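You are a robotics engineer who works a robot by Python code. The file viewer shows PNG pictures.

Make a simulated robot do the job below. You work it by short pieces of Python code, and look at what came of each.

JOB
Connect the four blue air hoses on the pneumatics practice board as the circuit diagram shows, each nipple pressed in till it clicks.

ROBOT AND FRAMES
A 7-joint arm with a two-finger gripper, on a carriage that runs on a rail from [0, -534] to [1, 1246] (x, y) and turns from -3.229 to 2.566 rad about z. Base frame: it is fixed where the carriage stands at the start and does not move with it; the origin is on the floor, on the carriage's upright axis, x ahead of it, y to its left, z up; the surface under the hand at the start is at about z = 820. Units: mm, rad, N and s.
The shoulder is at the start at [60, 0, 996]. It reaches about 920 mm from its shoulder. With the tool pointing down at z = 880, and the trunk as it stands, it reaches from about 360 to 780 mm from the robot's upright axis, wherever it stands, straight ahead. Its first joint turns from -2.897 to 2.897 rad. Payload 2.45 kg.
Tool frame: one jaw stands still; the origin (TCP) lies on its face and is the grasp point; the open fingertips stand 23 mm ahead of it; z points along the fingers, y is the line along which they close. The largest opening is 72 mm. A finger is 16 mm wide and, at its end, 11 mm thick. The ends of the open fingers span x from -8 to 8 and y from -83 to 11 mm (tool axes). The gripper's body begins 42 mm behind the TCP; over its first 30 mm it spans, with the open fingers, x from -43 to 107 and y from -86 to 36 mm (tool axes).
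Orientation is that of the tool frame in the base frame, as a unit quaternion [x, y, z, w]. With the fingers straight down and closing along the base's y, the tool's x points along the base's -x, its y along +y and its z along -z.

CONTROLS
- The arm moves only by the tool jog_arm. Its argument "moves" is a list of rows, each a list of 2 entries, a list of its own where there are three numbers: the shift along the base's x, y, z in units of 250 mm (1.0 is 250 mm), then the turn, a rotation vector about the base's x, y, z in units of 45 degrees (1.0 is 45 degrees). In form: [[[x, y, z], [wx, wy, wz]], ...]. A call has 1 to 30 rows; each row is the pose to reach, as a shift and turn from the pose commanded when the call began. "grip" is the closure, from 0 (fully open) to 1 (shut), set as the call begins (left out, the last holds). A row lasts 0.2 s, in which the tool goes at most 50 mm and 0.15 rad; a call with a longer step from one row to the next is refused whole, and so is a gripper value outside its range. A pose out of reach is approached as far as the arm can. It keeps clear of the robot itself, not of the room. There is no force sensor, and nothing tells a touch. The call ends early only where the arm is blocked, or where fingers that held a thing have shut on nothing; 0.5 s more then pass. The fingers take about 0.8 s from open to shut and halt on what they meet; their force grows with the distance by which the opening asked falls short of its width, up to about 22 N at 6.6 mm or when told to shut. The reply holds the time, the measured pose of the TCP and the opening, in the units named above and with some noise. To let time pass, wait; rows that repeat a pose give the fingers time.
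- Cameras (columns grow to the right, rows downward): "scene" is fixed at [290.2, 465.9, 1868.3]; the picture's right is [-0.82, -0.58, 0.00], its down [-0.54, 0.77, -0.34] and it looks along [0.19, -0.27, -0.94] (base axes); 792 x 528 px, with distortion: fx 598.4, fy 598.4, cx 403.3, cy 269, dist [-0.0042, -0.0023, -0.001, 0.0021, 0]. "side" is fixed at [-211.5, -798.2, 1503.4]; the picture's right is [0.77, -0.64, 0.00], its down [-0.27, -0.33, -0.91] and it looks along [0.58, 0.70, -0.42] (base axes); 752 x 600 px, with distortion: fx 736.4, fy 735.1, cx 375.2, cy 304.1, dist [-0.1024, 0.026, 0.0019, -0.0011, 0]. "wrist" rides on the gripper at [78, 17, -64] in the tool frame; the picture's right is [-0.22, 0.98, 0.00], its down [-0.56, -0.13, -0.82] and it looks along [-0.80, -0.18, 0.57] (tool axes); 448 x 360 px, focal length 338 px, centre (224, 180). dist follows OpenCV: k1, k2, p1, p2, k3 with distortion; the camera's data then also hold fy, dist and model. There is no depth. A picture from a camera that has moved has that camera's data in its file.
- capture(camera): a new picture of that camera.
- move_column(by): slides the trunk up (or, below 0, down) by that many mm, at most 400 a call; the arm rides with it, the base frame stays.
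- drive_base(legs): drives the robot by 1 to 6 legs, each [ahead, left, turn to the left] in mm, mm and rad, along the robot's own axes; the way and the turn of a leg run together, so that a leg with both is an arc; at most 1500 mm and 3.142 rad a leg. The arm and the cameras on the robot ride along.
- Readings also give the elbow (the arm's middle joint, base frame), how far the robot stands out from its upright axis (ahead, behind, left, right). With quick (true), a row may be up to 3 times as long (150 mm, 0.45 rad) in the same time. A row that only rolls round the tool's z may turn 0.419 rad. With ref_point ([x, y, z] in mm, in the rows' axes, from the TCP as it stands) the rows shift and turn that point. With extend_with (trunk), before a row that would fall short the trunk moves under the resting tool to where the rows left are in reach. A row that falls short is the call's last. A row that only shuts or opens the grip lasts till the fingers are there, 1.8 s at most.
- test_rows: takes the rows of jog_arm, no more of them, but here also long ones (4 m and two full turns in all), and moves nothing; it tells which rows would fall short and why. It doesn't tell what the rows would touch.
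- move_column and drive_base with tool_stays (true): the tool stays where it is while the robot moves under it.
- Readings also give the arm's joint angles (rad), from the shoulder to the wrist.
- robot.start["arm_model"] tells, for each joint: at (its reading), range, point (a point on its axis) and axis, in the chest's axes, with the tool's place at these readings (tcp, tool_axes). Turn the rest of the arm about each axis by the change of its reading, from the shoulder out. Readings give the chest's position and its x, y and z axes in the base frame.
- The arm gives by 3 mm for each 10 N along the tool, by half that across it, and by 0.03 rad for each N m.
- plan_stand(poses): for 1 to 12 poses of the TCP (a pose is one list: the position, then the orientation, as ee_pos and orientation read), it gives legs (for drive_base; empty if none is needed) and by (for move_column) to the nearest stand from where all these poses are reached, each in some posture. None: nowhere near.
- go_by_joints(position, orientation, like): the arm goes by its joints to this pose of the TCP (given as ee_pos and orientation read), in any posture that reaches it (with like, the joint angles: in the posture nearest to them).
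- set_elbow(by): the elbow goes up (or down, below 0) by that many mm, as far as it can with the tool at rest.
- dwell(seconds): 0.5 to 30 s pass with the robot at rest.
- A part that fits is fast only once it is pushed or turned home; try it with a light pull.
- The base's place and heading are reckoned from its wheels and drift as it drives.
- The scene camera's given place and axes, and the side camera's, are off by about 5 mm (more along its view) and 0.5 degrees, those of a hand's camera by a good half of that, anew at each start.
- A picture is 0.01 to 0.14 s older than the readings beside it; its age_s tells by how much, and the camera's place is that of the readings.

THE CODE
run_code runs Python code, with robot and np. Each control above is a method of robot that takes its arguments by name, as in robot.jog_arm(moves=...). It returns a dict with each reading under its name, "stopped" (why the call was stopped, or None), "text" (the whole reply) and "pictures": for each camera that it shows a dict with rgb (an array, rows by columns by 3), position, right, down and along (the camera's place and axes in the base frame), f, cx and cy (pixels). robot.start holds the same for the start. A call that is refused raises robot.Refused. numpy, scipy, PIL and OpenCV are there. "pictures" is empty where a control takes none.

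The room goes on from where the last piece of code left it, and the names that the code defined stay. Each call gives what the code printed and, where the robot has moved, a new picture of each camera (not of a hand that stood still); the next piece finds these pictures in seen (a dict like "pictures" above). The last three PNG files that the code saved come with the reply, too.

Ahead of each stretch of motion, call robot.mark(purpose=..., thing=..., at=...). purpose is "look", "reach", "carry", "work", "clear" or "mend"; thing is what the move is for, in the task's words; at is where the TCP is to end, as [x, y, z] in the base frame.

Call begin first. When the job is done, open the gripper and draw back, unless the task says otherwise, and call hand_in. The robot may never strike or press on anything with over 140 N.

Request:
begin()

```text
The code runs in /workdir/runs/start0.
time_s: 0.0
ee_pos: [415.1, 229.8, 1126.0]
orientation: [0.0, 1.0, -0.001, 0.0]
grip_width: 72.2
joint angles: [-0.93, 0.185, -0.417, 1.768, -0.328, 1.426, 0.082]
elbow: [137.2, 78.5, 1392.9]
trunk travel left (down, up): [-479.0, 111.0]
robot x, y, heading: [-1.5, 0.9, -0.004]
stands out: [464.0, 228.0, 1456.0, 744.0]
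chest position: [0.1, -0.6, 996.9]
chest axes: [[1.0, 0.0, 0.0], [0.0, 1.0, 0.0], [0.0, 0.0, 1.0]]
at 0 s; pictures: scene, wrist, side
```

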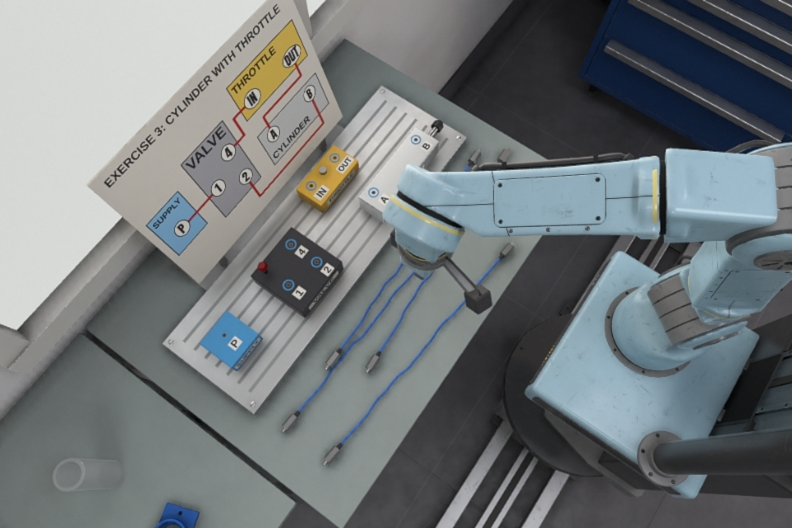

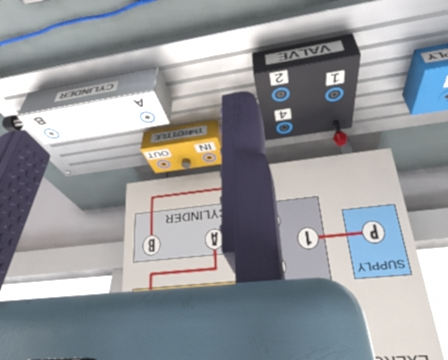

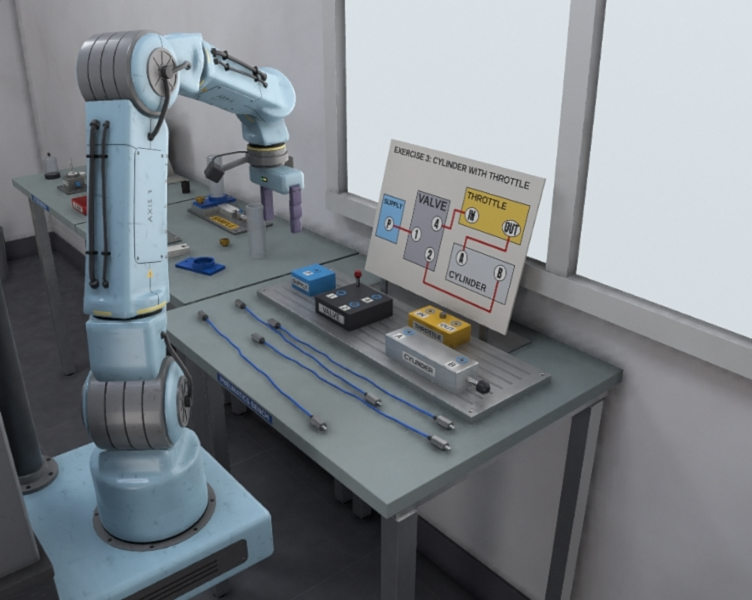

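```python
import cv2, os
from PIL import Image
print(robot.start.keys())
for k,v in robot.start.items():
    if k not in('pictures',): print(k, v)
for c,p in robot.start['pictures'].items():
    print(c,{k:v for k,v in p.items() if k!='rgb'})
P0=robot.start['pictures']
def crop(p,x0,y0,x1,y1,s,name):
    im=Image.fromarray(p['rgb'] if isinstance(p,dict) else p).crop((x0,y0,x1,y1)).resize((int((x1-x0)*s),int((y1-y0)*s)),Image.BICUBIC)
    im.save(name)
crop(P0['scene'],60,0,400,300,4,'a.png')
crop(P0['scene'],150,70,560,490,3,'b.png')
crop(P0['side'],170,240,570,480,3.5,'c.png')
```

```text
dict_keys(['stopped', 'text', 'time_s', 'ee_pos', 'orientation', 'grip_width', 'joint angles', 'elbow', 'trunk travel left (down, up)', 'robot x, y, heading', 'stands out', 'chest position', 'chest axes', 'pictures', 'arm_model'])
stopped None
text time_s: 0.0
ee_pos: [415.1, 229.8, 1126.0]
orientation: [0.0, 1.0, -0.001, 0.0]
grip_width: 72.2
joint angles: [-0.93, 0.185, -0.417, 1.768, -0.328, 1.426, 0.082]
elbow: [137.2, 78.5, 1392.9]
trunk travel left (down, up): [-479.0, 111.0]
robot x, y, heading: [-1.5, 0.9, -0.004]
stands out: [464.0, 228.0, 1456.0, 744.0]
chest position: [0.1, -0.6, 996.9]
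chest axes: [[1.0, 0.0, 0.0], [0.0, 1.0, 0.0], [0.0, 0.0, 1.0]]
time_s 0.0
ee_pos [415.1, 229.8, 1126.0]
orientation [0.0, 1.0, -0.001, 0.0]
grip_width 72.2
joint angles [-0.93, 0.185, -0.417, 1.768, -0.328, 1.426, 0.082]
elbow [137.2, 78.5, 1392.9]
trunk travel left (down, up) [-479.0, 111.0]
robot x, y, heading [-1.5, 0.9, -0.004]
stands out [464.0, 228.0, 1456.0, 744.0]
chest position [0.1, -0.6, 996.9]
chest axes [[1.0, 0.0, 0.0], [0.0, 1.0, 0.0], [0.0, 0.0, 1.0]]
arm_model {'at': [-0.93061, 0.18535, -0.41713, 1.76767, -0.32812, 1.42593, 0.08273], 'range': [[-2.86234, 2.86234], [-1.46608, 2.05949], [-2.56563, 2.56563], [0.03491, 2.56563], [-2.86234, 2.86234], [-2.86234, 2.86234], [-3.00197, 3.00197]], 'point': [[60.0, 0.0, -168.4], [60.0, 0.0, 0.0], [73.4, 18.0, 119.7], [137.7, 78.3, 392.5], [233.7, 133.2, 391.0], [415.2, 230.2, 312.2], [415.2, 230.3, 242.2]], 'axis': [[0.0, 0.0, -1.0], [-0.802, 0.5974, 0.0], [0.1101, 0.1478, 0.9829], [-0.4953, 0.8655, -0.0747], [0.8235, 0.4405, -0.3575], [-0.0713, 0.8632, -0.4998], [0.0008, 0.0004, -1.0]], 'slides': [False, False, False, False, False, False, False], 'tcp': [415.3, 230.3, 130.6], 'tool_axes': [[-1.0, -0.0001, -0.0008], [-0.0001, 1.0, 0.0004], [0.0008, 0.0004, -1.0]]}
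scene {'position': array([ 290.2,  465.9, 1868.3]), 'right': array([-0.8172, -0.5763,  0.    ]), 'down': array([-0.543 ,  0.77  , -0.3351]), 'along': array([ 0.1931, -0.2739, -0.9422]), 'f': 598.4, 'cx': 403.3, 'cy': 269.0, 'fy': 598.4, 'dist': array([-0.0042, -0.0023, -0.001 ,  0.0021,  0.    ]), 'model': 'radial', 'age_s': 0.025}
wrist {'position': array([ 337.6,  247.8, 1190.9]), 'right': array([0.2174, 0.9761, 0.0022]), 'down': array([ 0.559 , -0.1263,  0.8195]), 'along': array([ 0.8002, -0.1769, -0.5731]), 'f': 338.4, 'cx': 224.0, 'cy': 180.0, 'age_s': 0.031}
side {'position': array([-211.5, -798.2, 1503.4]), 'right': array([ 0.7697, -0.6384,  0.    ]), 'down': array([-0.2696, -0.3251, -0.9064]), 'along': array([ 0.5787,  0.6977, -0.4223]), 'f': 736.4, 'cx': 375.2, 'cy': 304.1, 'fy': 735.1, 'dist': array([-0.1024,  0.026 ,  0.0019, -0.0011,  0.    ]), 'model': 'radial', 'age_s': 0.054}
at 0 s; pictures: a.png, b.png, c.png
```

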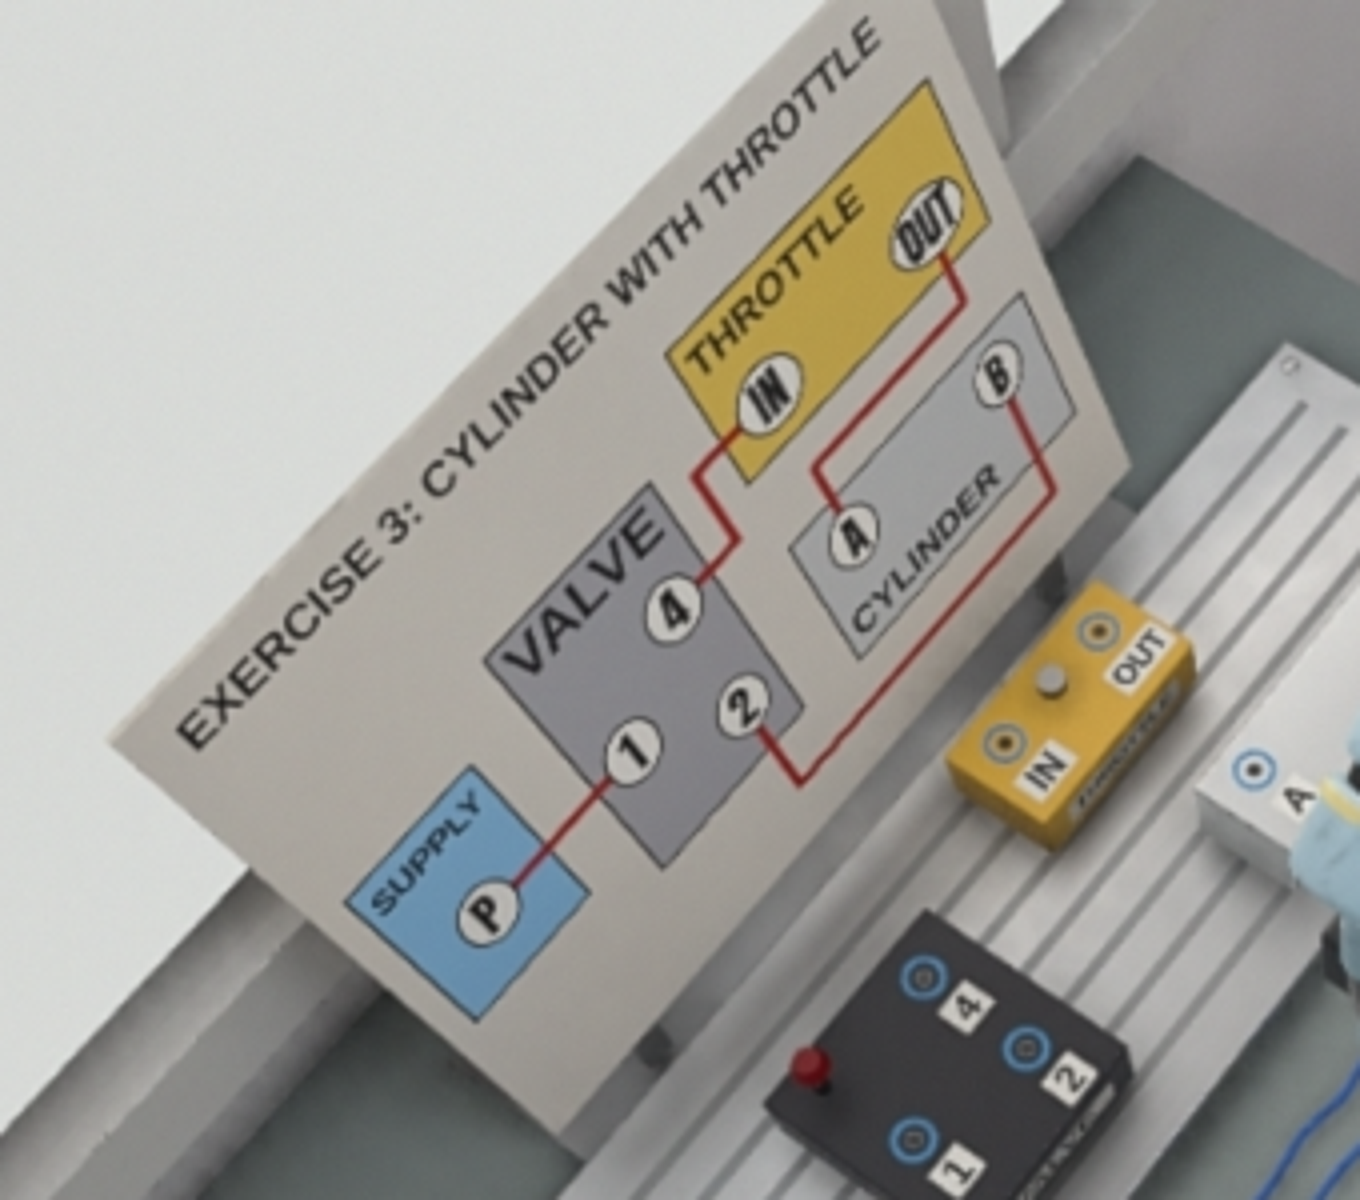

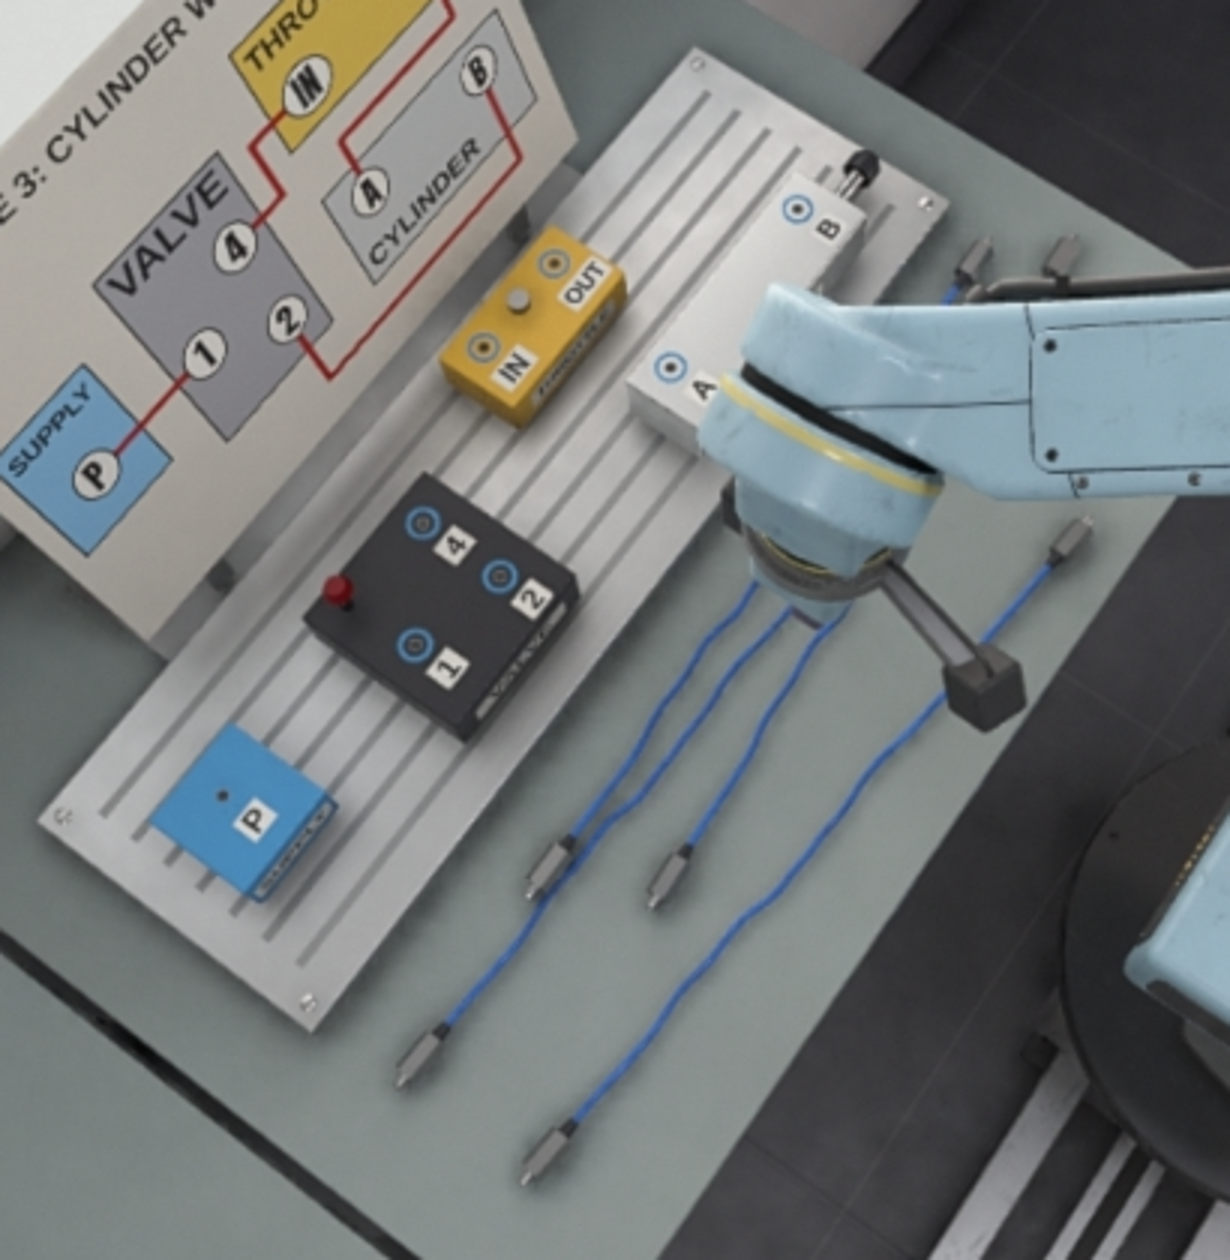

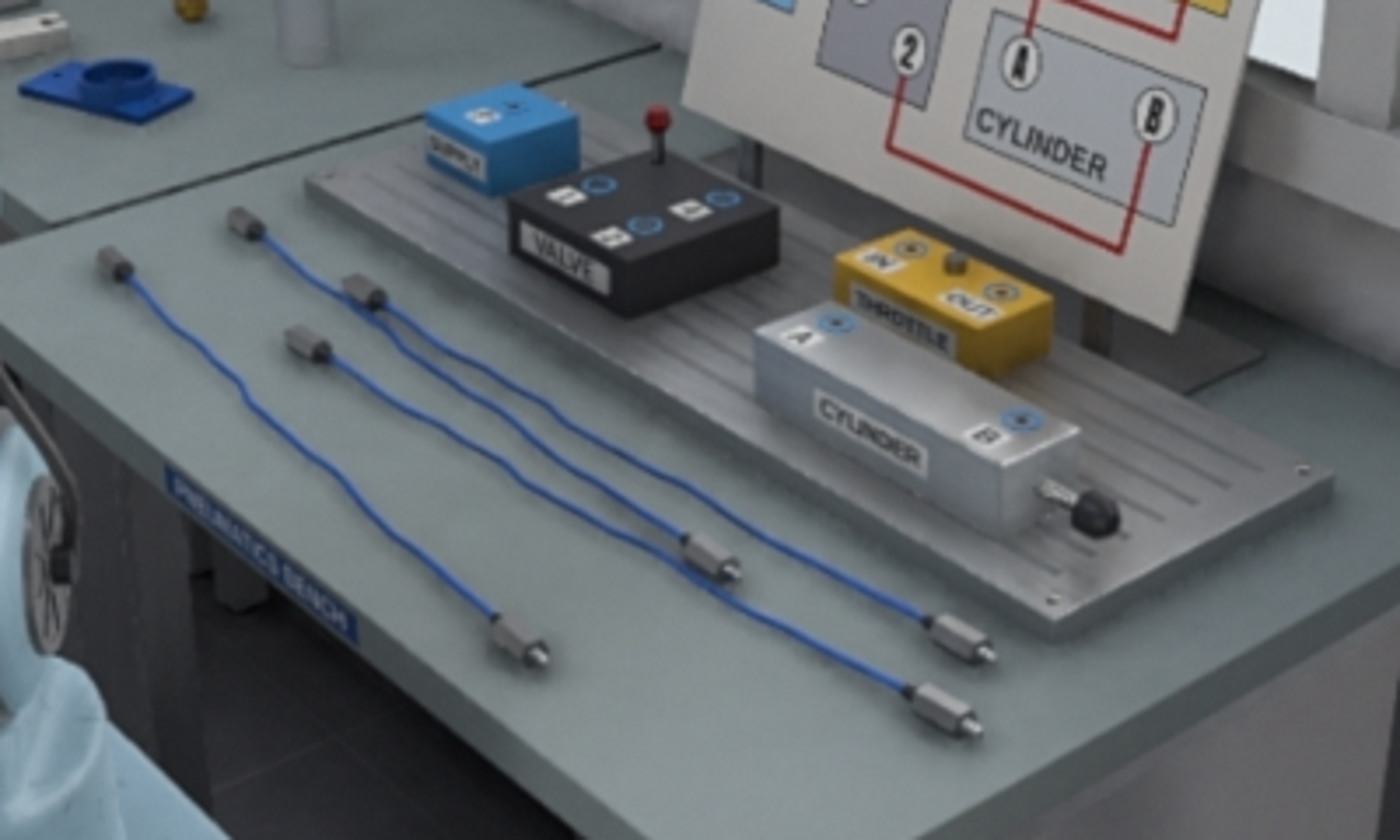

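```python
from scipy.spatial.transform import Rotation as Rot
from scipy.optimize import least_squares
np.set_printoptions(precision=3,suppress=True,linewidth=160)
def Kof(p): return np.array([[p['f'],0,p['cx']],[0,p.get('fy',p['f']),p['cy']],[0,0,1.]])
def Dof(p): return np.array(p.get('dist',np.zeros(5)),float)
def Rof(p):
    R=np.array([p['right'],p['down'],p['along']],float); u,s,vt=np.linalg.svd(R); return u@vt
def ray(p,uv):
    n=cv2.undistortPoints(np.array([[uv]],float),Kof(p),Dof(p))[0,0]
    d=Rof(p).T@np.array([n[0],n[1],1]); return np.array(p['position'],float), d/np.linalg.norm(d)
def proj(p,X):
    X=np.atleast_2d(np.array(X,float)); c=(X-p['position'])@Rof(p).T
    return cv2.projectPoints(c,np.zeros(3),np.zeros(3),Kof(p),Dof(p))[0][:,0]
def onz(p,uv,z):
    o,d=ray(p,uv); return o+d*(z-o[2])/d[2]
def tri(obs):
    A=np.zeros((3,3));b=np.zeros(3);rs=[]
    for p,uv in obs:
        o,d=ray(p,uv);M=np.eye(3)-np.outer(d,d);A+=M;b+=M@o;rs.append((o,M))
    X=np.linalg.solve(A,b); return X,[round(float(np.linalg.norm(M@(X-o))),2) for o,M in rs]
def avg(cam,n=8):
    ims=[];ps=[]
    for i in range(n):
        r=robot.capture(camera=cam); p=r['pictures'][cam]; ims.append(p['rgb'].astype(float)); ps.append(p)
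    q=dict(p); q['rgbf']=np.mean(ims,0); q['rgb']=np.clip(q['rgbf']+.5,0,255).astype(np.uint8)
    for k in('position','right','down','along'): q[k]=np.mean([x[k] for x in ps],0)
    q['r']=r
    return q
S0=avg('scene');D0=avg('side');W0=avg('wrist')
print(W0['r']['text'])
print(np.std(S0['rgbf']-P0['scene']['rgb']),np.std(D0['rgbf']-P0['side']['rgb']),np.std(W0['rgbf']-P0['wrist']['rgb']))
crop(S0,270,335,400,475,9,'a.png')
crop(D0,295,380,465,460,8,'b.png')
crop(W0,0,0,448,200,3.5,'c.png')
```

```text
taken
0.8113713898028624 0.9772225434641139 1.8325131288803012
at 0 s; pictures: a.png, b.png, c.png
```

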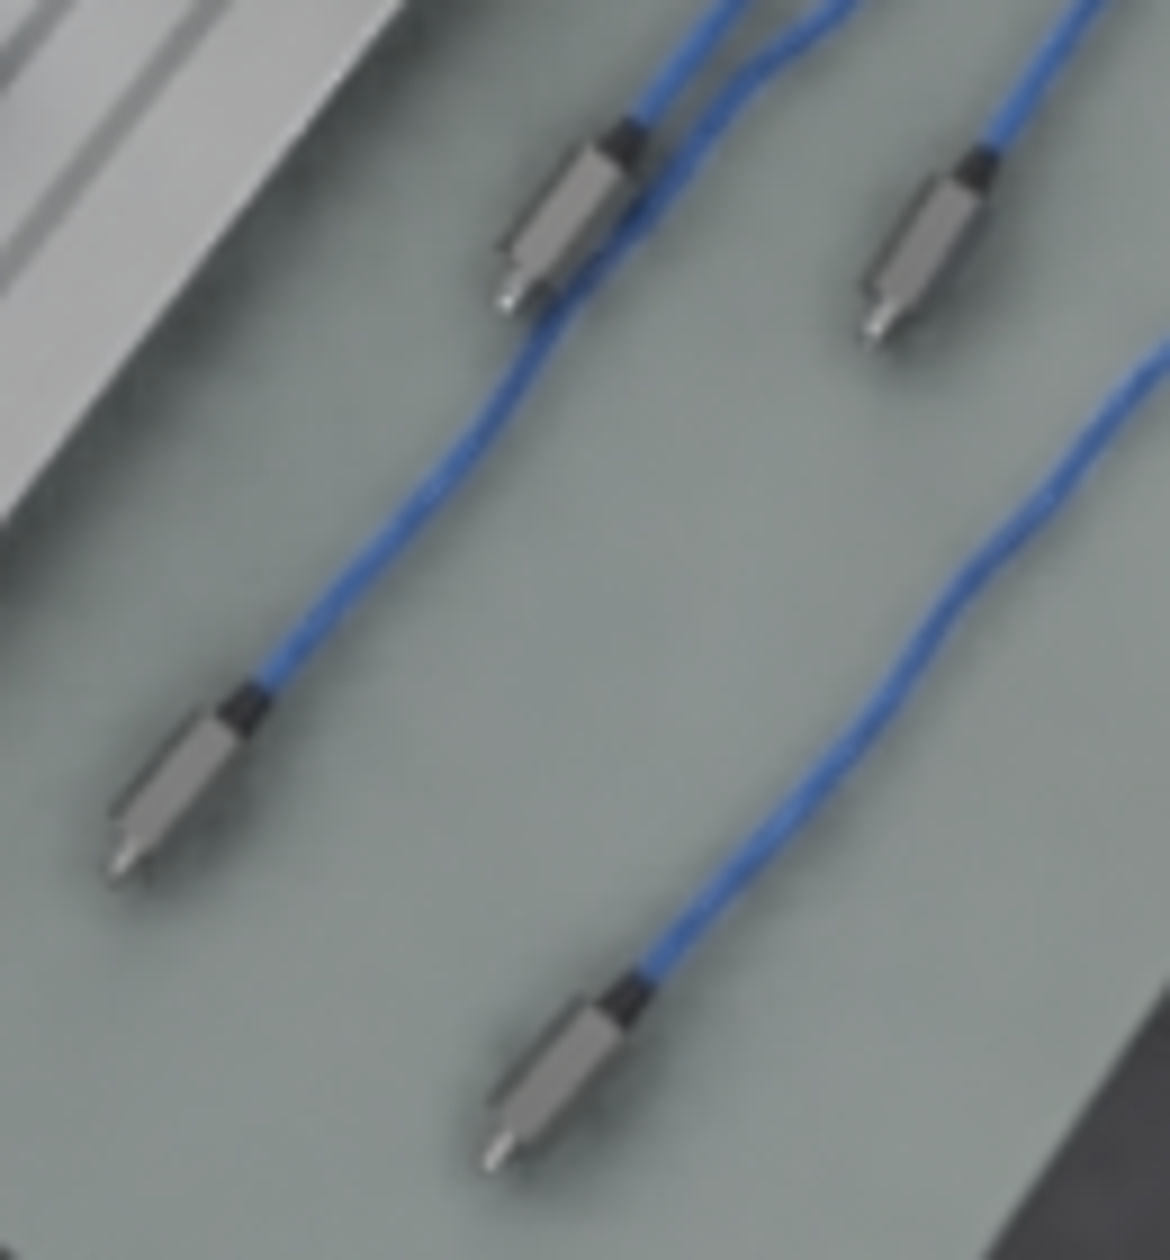

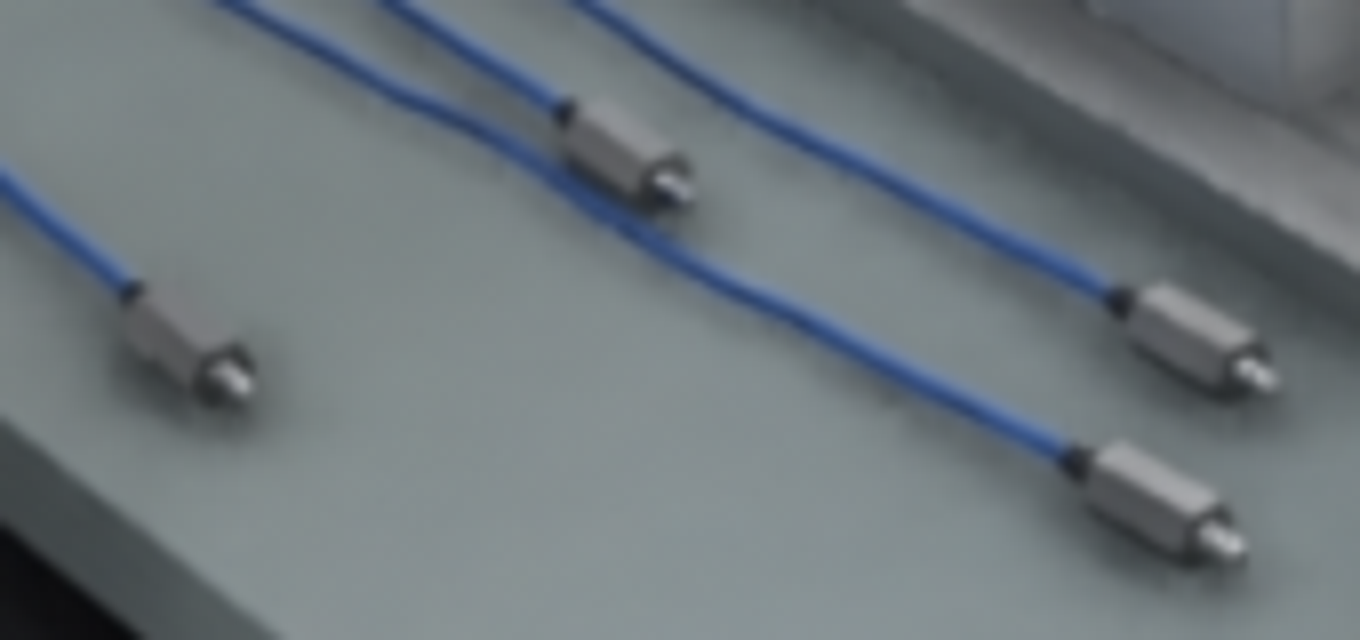

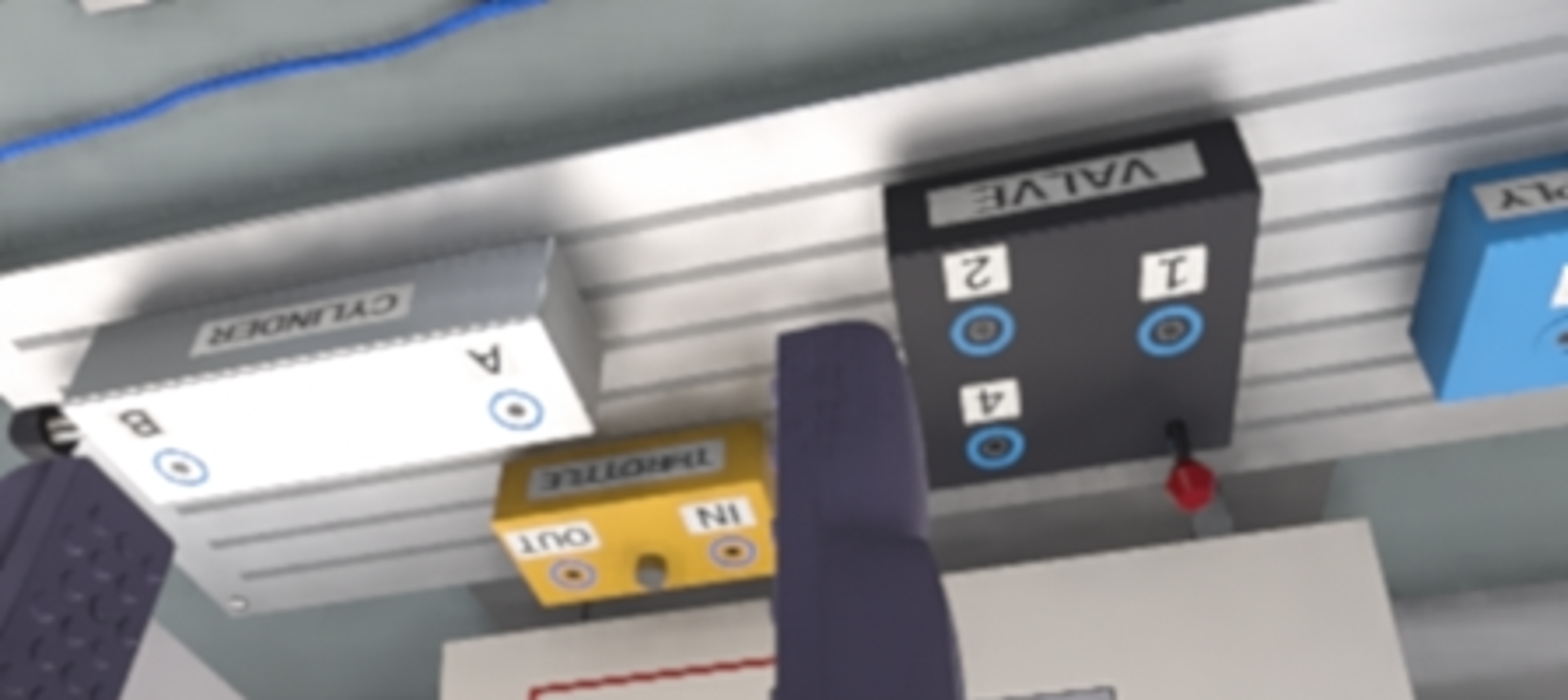

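```python
sb=lambda X,Y:(150+X/3,70+Y/3)
dc=lambda X,Y:(170+X/3.5,240+Y/3.5)
wc=lambda X,Y:(X/3.5,Y/3.5)
obs={'P':(sb(222,795),dc(513,106),None),
'1':(sb(415,645),dc(598,185),wc(1169,330)),
'2':(sb(499,576),dc(646,224),wc(982,329)),
'4':(sb(422,523),dc(722,199),wc(995,446)),
'IN':(sb(483,347),dc(910,249),wc(732,551)),
'OUT':(sb(554,263),dc(1001,292),wc(572,574)),
'A':(sb(670,367),dc(836,322),wc(516,410)),
'B':(sb(797,209),dc(1022,419),wc(180,467)),
'red':(sb(338,589),dc(657,118),wc(1191,484)),
'knob':(sb(518,299),dc(955,257),wc(651,574)),
's1':(sb(697,64),dc(1303,469),wc(237,603)),
's2':(sb(926,204),dc(1051,600),None),
's3':(sb(308,1003),dc(325,177),None),
'signBR':(sb(578,140),dc(1177,334),wc(442,645)),
'signBL':(sb(148,640),dc(683,104),wc(1369,519)),
'signTL':((60+107/4,740/4),(392,139),None),
}
for k,(a,b,c) in obs.items():
    s=k+' SD %s %s'%tri([(S0,a),(D0,b)])
    if c: s+=' all %s %s'%tri([(S0,a),(D0,b),(W0,c)])
    print(s)
sa=lambda X,Y:(270+X/9,335+Y/9)
db=lambda X,Y:(295+X/8,380+Y/8)
nip={'h1L':(sa(555,1080),dc(113,263)),'h2L':(sa(925,252),dc(304,343)),'h3L':(sa(178,783),dc(243,222)),'h4L':(sa(568,212),dc(362,291)),
'h1R':(sb(1072,543),db(185,345)),'h2R':(sb(1062,259),db(1160,500)),'h4R':(sb(973,263),db(1195,337))}
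for k,(a,b) in nip.items(): print(k,tri([(S0,a),(D0,b)]),onz(S0,a,827),onz(D0,b,827))
print('h3R',onz(D0,db(625,155),827))
for nm,pts in {'h1L':[(488,1168),(508,1132),(608,1018),(645,978)],'h2L':[(872,338),(886,312),(963,188),(990,150)],'h3L':[(115,875),(132,845),(228,725),(262,690)],'h4L':[(503,310),(523,272),(610,155),(638,122)]}.items():
    q=[onz(S0,sa(*p),827) for p in pts]; print(nm,q,[np.linalg.norm(q[i+1]-q[i]) for i in range(3)])
```

```text
P SD [665.043 453.274 880.492] [7.23, 7.23]
1 SD [632.432 321.303 879.938] [6.97, 6.97] all [631.651 319.511 879.082] [7.44, 6.96, 3.09]
2 SD [619.387 259.503 880.136] [6.39, 6.39] all [618.086 257.596 879.293] [7.33, 6.04, 3.52]
4 SD [676.936 259.709 879.698] [6.96, 6.96] all [675.87  257.789 878.942] [7.64, 6.8, 3.32]
IN SD [721.215 146.15  875.663] [6.93, 6.93] all [719.578 143.967 875.426] [7.83, 6.64, 3.61]
OUT SD [721.391  74.222 875.816] [6.66, 6.66] all [719.387  72.03  875.847] [7.77, 6.24, 3.74]
A SD [616.564  93.491 883.585] [6.52, 6.52] all [614.561  91.416 883.803] [7.66, 5.99, 3.51]
B SD [617.229 -42.084 882.967] [6.02, 6.02] all [614.633 -44.081 883.807] [7.48, 5.34, 3.76]
red SD [679.381 324.669 909.513] [6.32, 6.32] all [678.837 323.284 908.344] [6.81, 6.23, 2.81]
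knob SD [720.754 110.196 883.934] [6.54, 6.54] all [719.02  108.281 883.177] [7.8, 5.9, 3.86]
s1 SD [ 750.909 -117.302  839.065] [7.42, 7.42] all [ 747.807 -119.507  840.168] [8.87, 6.84, 4.3]
s2 SD [ 564.369 -117.201  837.344] [7.01, 7.01]
s3 SD [561.935 515.872 838.43 ] [8.2, 8.2]
signBR SD [768.937 -10.92  867.374] [5.3, 5.3] all [766.578 -13.178 868.265] [6.42, 5.14, 3.67]
signBL SD [766.34  407.548 869.842] [6.46, 6.46] all [766.155 407.151 868.33 ] [7.1, 6.03, 2.24]
signTL SD [ 842.158  408.234 1158.974] [5.01, 5.01]
h1L (array([404.002, 503.821, 829.656]), [8.0, 8.0]) [411.762 500.896 827.   ] [398.352 510.533 827.   ]
h2L (array([438.736, 340.542, 830.063]), [8.07, 8.07]) [446.677 336.771 827.   ] [432.978 346.413 827.   ]
h3L (array([493.679, 502.488, 831.402]), [8.3, 8.3]) [502.36  499.399 827.   ] [489.272 511.534 827.   ]
h4L (array([499.514, 374.555, 830.982]), [8.4, 8.4]) [508.196 370.632 827.   ] [494.261 381.625 827.   ]
h1R (array([359.73 ,  25.728, 827.266]), [6.5, 6.5]) [365.587  22.306 827.   ] [352.939  26.821 827.   ]
h2R (array([ 471.966, -139.761,  829.143]), [5.54, 5.54]) [ 477.245 -144.678  827.   ] [ 467.411 -137.444  827.   ]
h4R (array([ 517.72 , -103.466,  828.745]), [6.07, 6.07]) [ 523.547 -108.426  827.   ] [ 512.012 -101.668  827.   ]
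h3R [466.934  25.25  827.   ]
h1L [array([412.415, 520.37 , 827.   ]), array([413.266, 513.217, 827.   ]), array([410.42 , 486.436, 827.   ]), array([409.121, 476.75 , 827.   ])] [np.float64(7.202417928581762), np.float64(26.93266235050465), np.float64(9.772628142843812)]
h2L [array([445.187, 356.211, 827.   ]), array([445.956, 350.581, 827.   ]), array([448.027, 322.334, 827.   ]), array([448.124, 313.207, 827.   ])] [np.float64(5.681796770261051), np.float64(28.323512431202143), np.float64(9.127393168542941)]
h3L [array([501.484, 519.364, 827.   ]), array([502.313, 513.262, 827.   ]), array([501.327, 485.578, 827.   ]), array([500.108, 476.772, 827.   ])] [np.float64(6.157453192193372), np.float64(27.70211350043657), np.float64(8.889655695128651)]
h4L [array([506.856, 393.146, 827.   ]), array([508.2  , 385.033, 827.   ]), array([508.313, 356.939, 827.   ]), array([507.79, 348.55, 827.  ])] [np.float64(8.22451083332829), np.float64(28.09376782381277), np.float64(8.404893183321793)]
at 0 s; pictures: none, as the robot has not moved
```

```python
def pose(r): return np.array(r['ee_pos'],float), Rot.from_quat(r['orientation']).as_matrix()
print(W0['r'].keys())
p0,R0=pose(robot.start)
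def overlay(p,box,s,name,pts=[],lines=[]):
    x0,y0,x1,y1=box
    im=np.array(Image.fromarray(p['rgb']).crop(box).resize((int((x1-x0)*s),int((y1-y0)*s)),Image.BICUBIC))
    f=lambda X:[tuple(int(round(v)) for v in (q-[x0,y0])*s) for q in proj(p,X)]
    for X in pts:
        cv2.drawMarker(im,f(X)[0],(255,0,0),cv2.MARKER_CROSS,10,1)
    for L in lines:
        q=f(L)
        for a,b in zip(q[:-1],q[1:]): cv2.line(im,a,b,(0,255,0),1,cv2.LINE_AA)
    Image.fromarray(im).save(name)
T=lambda v:p0+R0@np.array(v,float)
overlay(D0,(190,60,320,245),7,'a.png',pts=[T([0,0,0]),T([0,0,23]),T([78,17,-64]),T([0,-72,23]),T([0,0,-112]),T([0,0,-182])],lines=[[T([x,y,-42]) for x,y in[(-20,-86),(20,-86),(20,36),(-20,36),(-20,-86)]]])
overlay(W0,(0,0,448,360),3,'b.png',pts=[T([0,0,0])],lines=[[T([x,y,z]) for x,z in[(-8,-42),(-8,23),(8,23),(8,-42)]] for y in (0,11,-72)])
overlay(S0,(370,150,510,330),7,'c.png',pts=[T([0,0,0]),T([0,0,23]),T([78,17,-64]),T([0,0,-112]),T([0,0,-182])],lines=[[T([x,y,-42]) for x,y in[(-20,-86),(20,-86),(20,36),(-20,36),(-20,-86)]]])
```

```text
dict_keys(['stopped', 'text', 'taken', 'pictures'])
at 0 s; pictures: a.png, b.png, c.png
```

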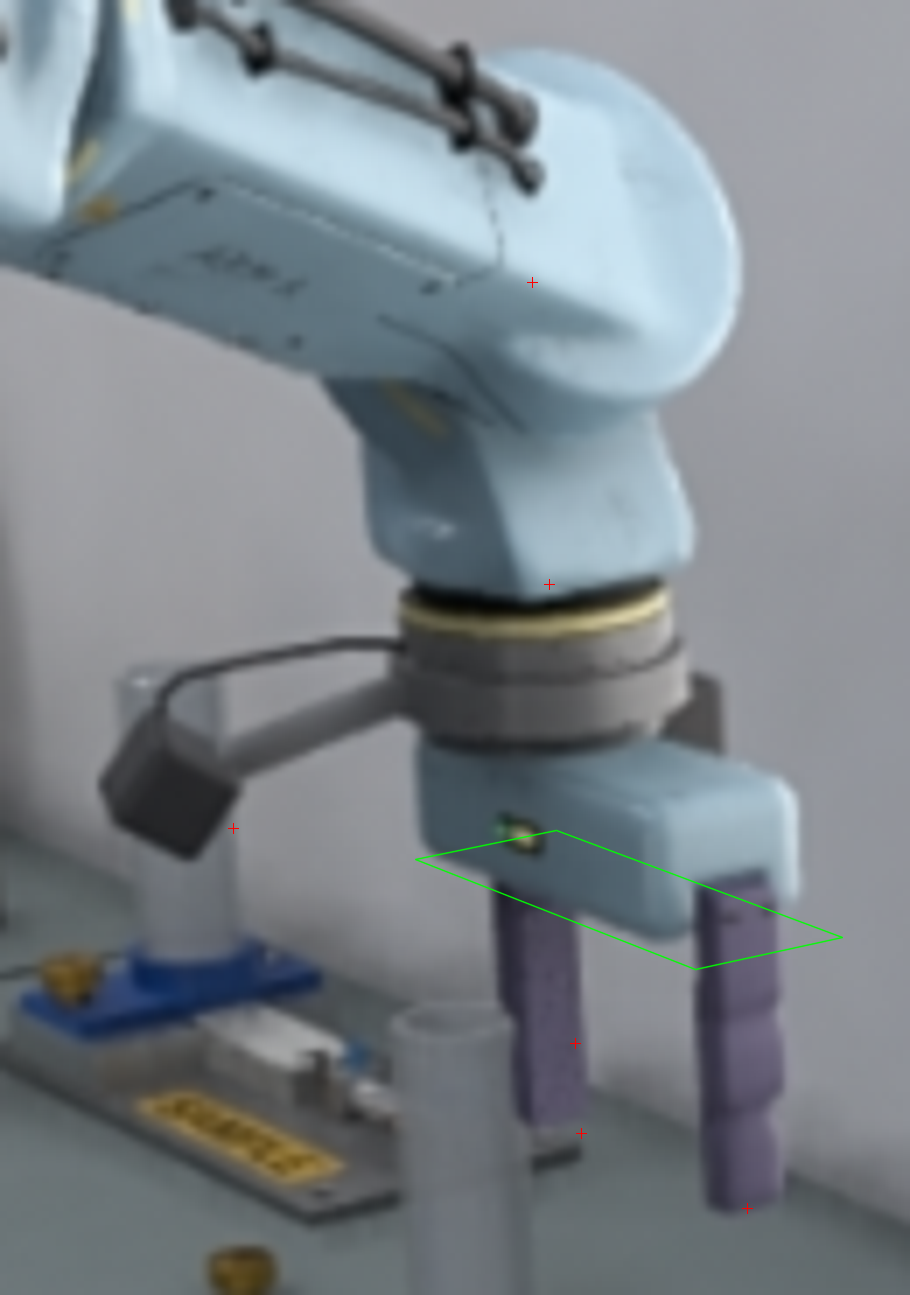

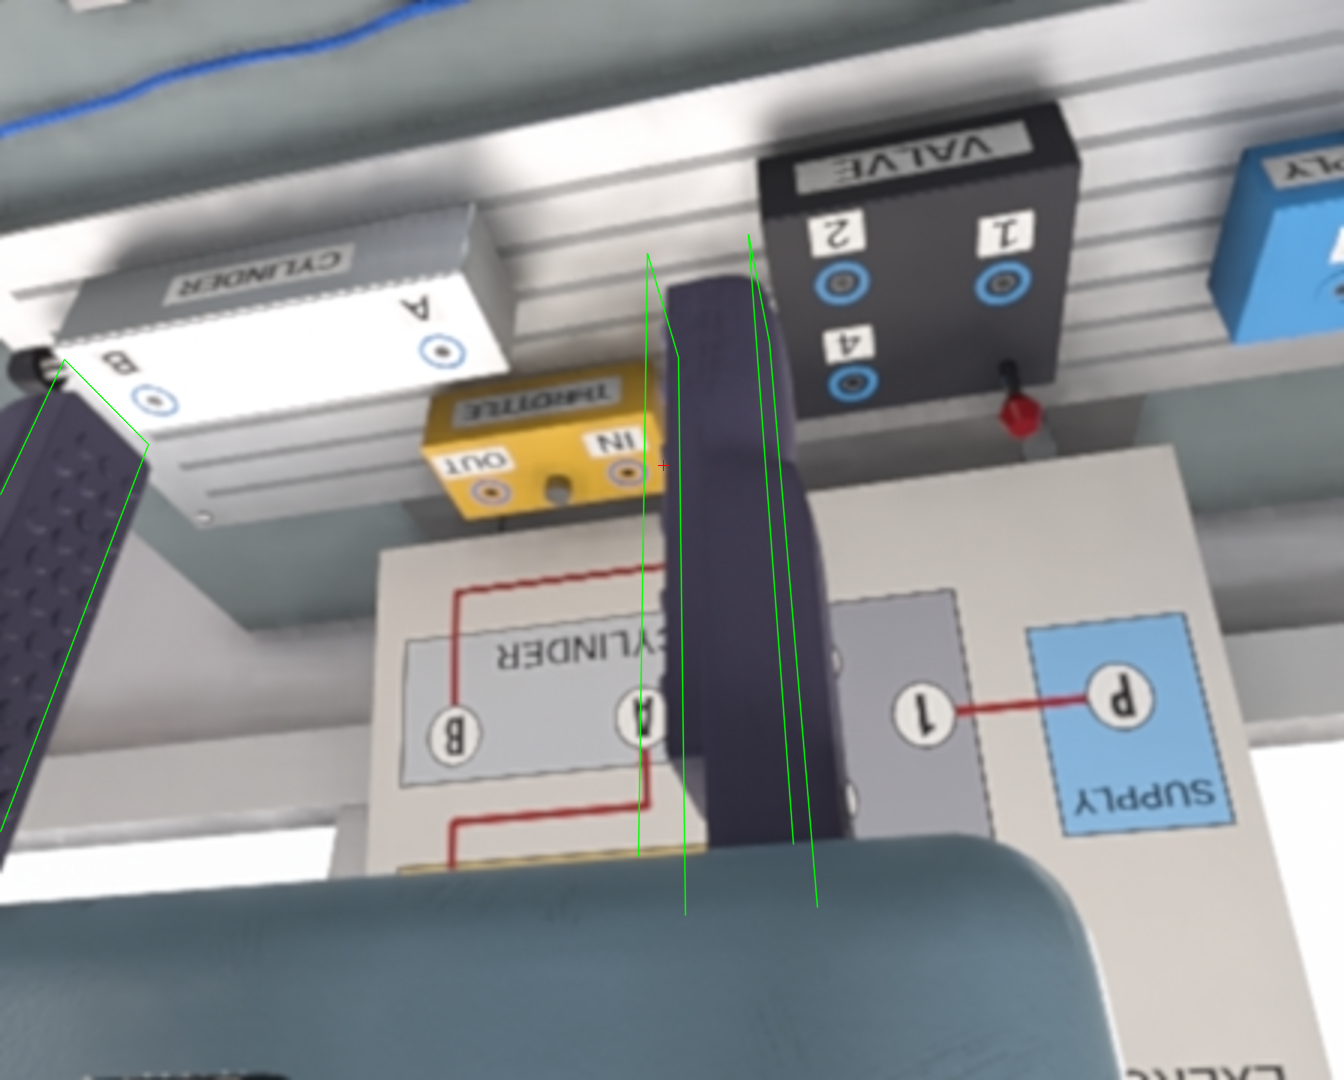

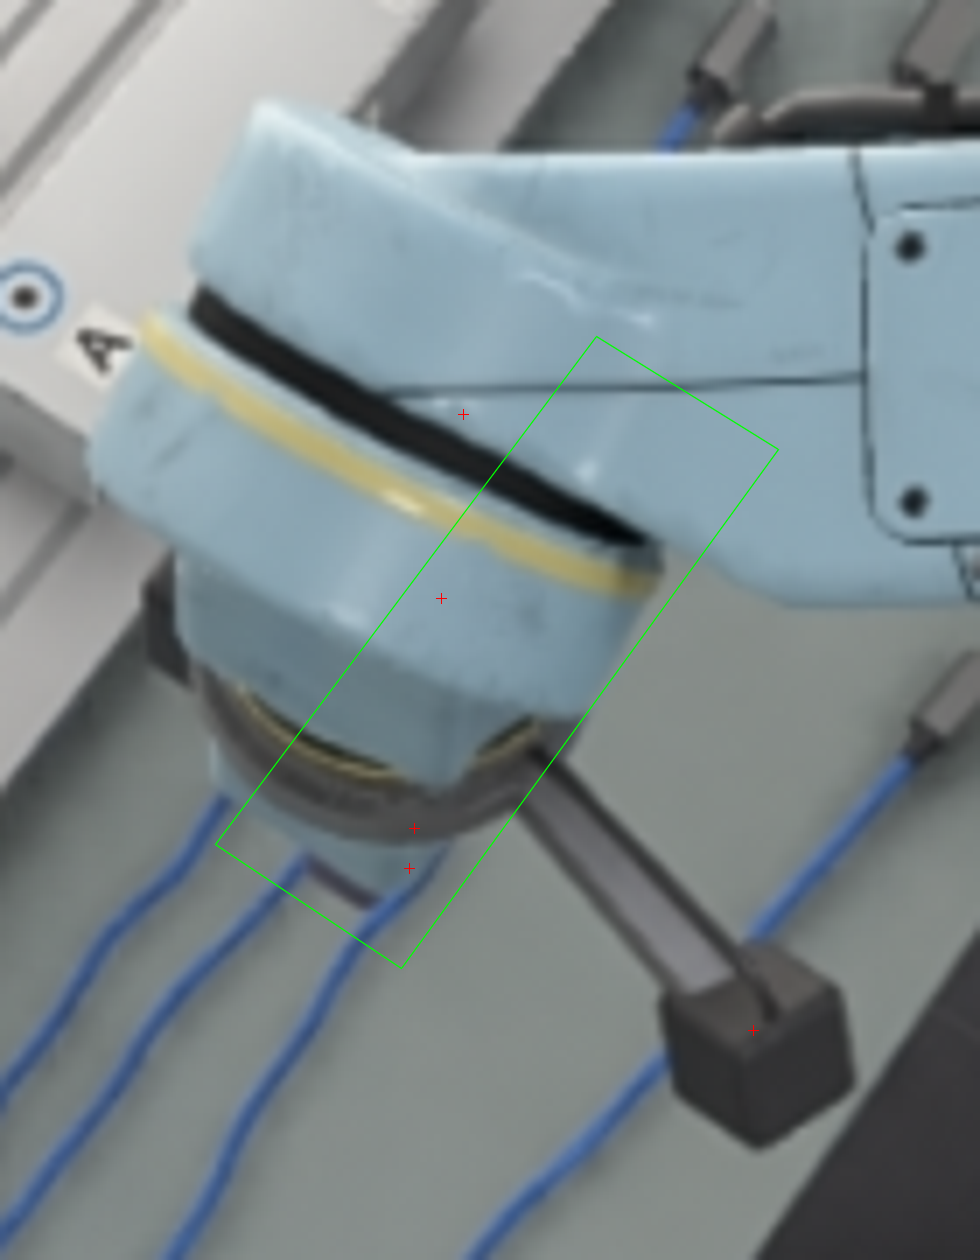

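```python
def rect(p,c,half,res,ax=((1,0,0),(0,1,0))):
    hx,hy=(half,half) if np.isscalar(half) else half
    gx=np.arange(-hx,hx+1e-9,res); gy=np.arange(-hy,hy+1e-9,res); U,V=np.meshgrid(gx,gy)
    X=np.array(c,float)+U.reshape(-1,1)*np.array(ax[0],float)+V.reshape(-1,1)*np.array(ax[1],float)
    q=fproj(p,X).astype(np.float32)-0.5
    src=p.get('rgbf',p['rgb']).astype(np.float32)
    return cv2.remap(src,q[:,0].reshape(U.shape),q[:,1].reshape(U.shape),cv2.INTER_CUBIC)
def fproj(p,X):
    c=(np.atleast_2d(X)-p['position'])@Rof(p).T
    x=c[:,0]/c[:,2];y=c[:,1]/c[:,2];k1,k2,p1,p2,k3=Dof(p);r2=x*x+y*y;g=1+k1*r2+k2*r2*r2
    xd=x*g+2*p1*x*y+p2*(r2+2*x*x);yd=y*g+p1*(r2+2*y*y)+2*p2*x*y
    return np.stack([p['f']*xd+p['cx'],p.get('fy',p['f'])*yd+p['cy']],1)
proj=lambda p,X: fproj(p,np.array(X,float))
def symc(p,uv,z,rad=11.5,search=2.5):
    c=onz(p,uv,z); res=0.2; H=rad+search+1
    im=rect(p,c,H,res); n=im.shape[0]//2; r=int(rad/res); s=int(search/res)
    yy,xx=np.mgrid[-r:r+1,-r:r+1]; m=(xx*xx+yy*yy<=r*r)
    E=np.zeros((2*s+1,2*s+1))
    for j in range(-s,s+1):
        for i in range(-s,s+1):
            w=im[n+j-r:n+j+r+1,n+i-r:n+i+r+1]; d=np.abs(w-w[::-1,::-1]).sum(2)[m]
            E[j+s,i+s]=np.mean(np.minimum(d,90))
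    j,i=np.unravel_index(E.argmin(),E.shape)
    X=c+np.array([-H+(n+i-s)*res,-H+(n+j-s)*res,0])
    return proj(p,X)[0],E.min()
zp={'P':876,'1':876,'2':876,'4':876,'IN':872,'OUT':872,'A':880,'B':880}
OB=[]  # (view name, point name, uv, sigma)
V={'S':S0,'D':D0,'W0':W0}
for k,t in obs.items():
    for vn,uv in zip(('S','D','W0'),t):
        if uv is None: continue
        if k in zp:
            q,e=symc(V[vn],uv,zp[k]); print(k,vn,np.array(uv),q-uv,round(e,1)); OB.append((vn,k,q,0.2))
        else: OB.append((vn,k,np.array(uv),0.7))
crop(D0,280,255,560,425,5,'a.png')
crop(S0,280,80,530,260,5.5,'b.png')
```

```text
P S [224. 335.] [0.357 0.266] 5.3
P D [316.571 270.286] [0.26 0.13] 10.9
1 S [288.333 285.   ] [0.089 0.063] 12.2
1 D [340.857 292.857] [ 0.305 -0.1  ] 23.2
1 W0 [334.     94.286] [0.325 0.325] 15.0
2 S [316.333 262.   ] [0.337 0.097] 10.0
2 D [354.571 304.   ] [-0.161  0.321] 16.1
2 W0 [280.571  94.   ] [0.239 0.61 ] 12.4
4 S [290.667 244.333] [0.332 0.095] 12.9
4 D [376.286 296.857] [ 0.236 -0.133] 11.9
4 W0 [284.286 127.429] [0.208 0.49 ] 18.3
IN S [311.    185.667] [0.254 0.166] 16.8
IN D [430.    311.143] [ 0.361 -0.077] 14.6
IN W0 [209.143 157.429] [0.23  0.226] 18.3
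OUT S [334.667 157.667] [0.104 0.183] 16.5
OUT D [456.    323.429] [0.223 0.172] 15.4
OUT W0 [163.429 164.   ] [0.386 0.197] 16.2
A S [373.333 192.333] [0.264 0.169] 14.6
A D [408.857 332.   ] [0.281 0.221] 19.4
A W0 [147.429 117.143] [0.126 0.223] 16.4
B S [415.667 139.667] [0.233 0.031] 26.2
B D [462.    359.714] [-0.073  0.356] 18.0
B W0 [ 51.429 133.429] [0.187 0.2  ] 18.1
at 0 s; pictures: a.png, b.png
```

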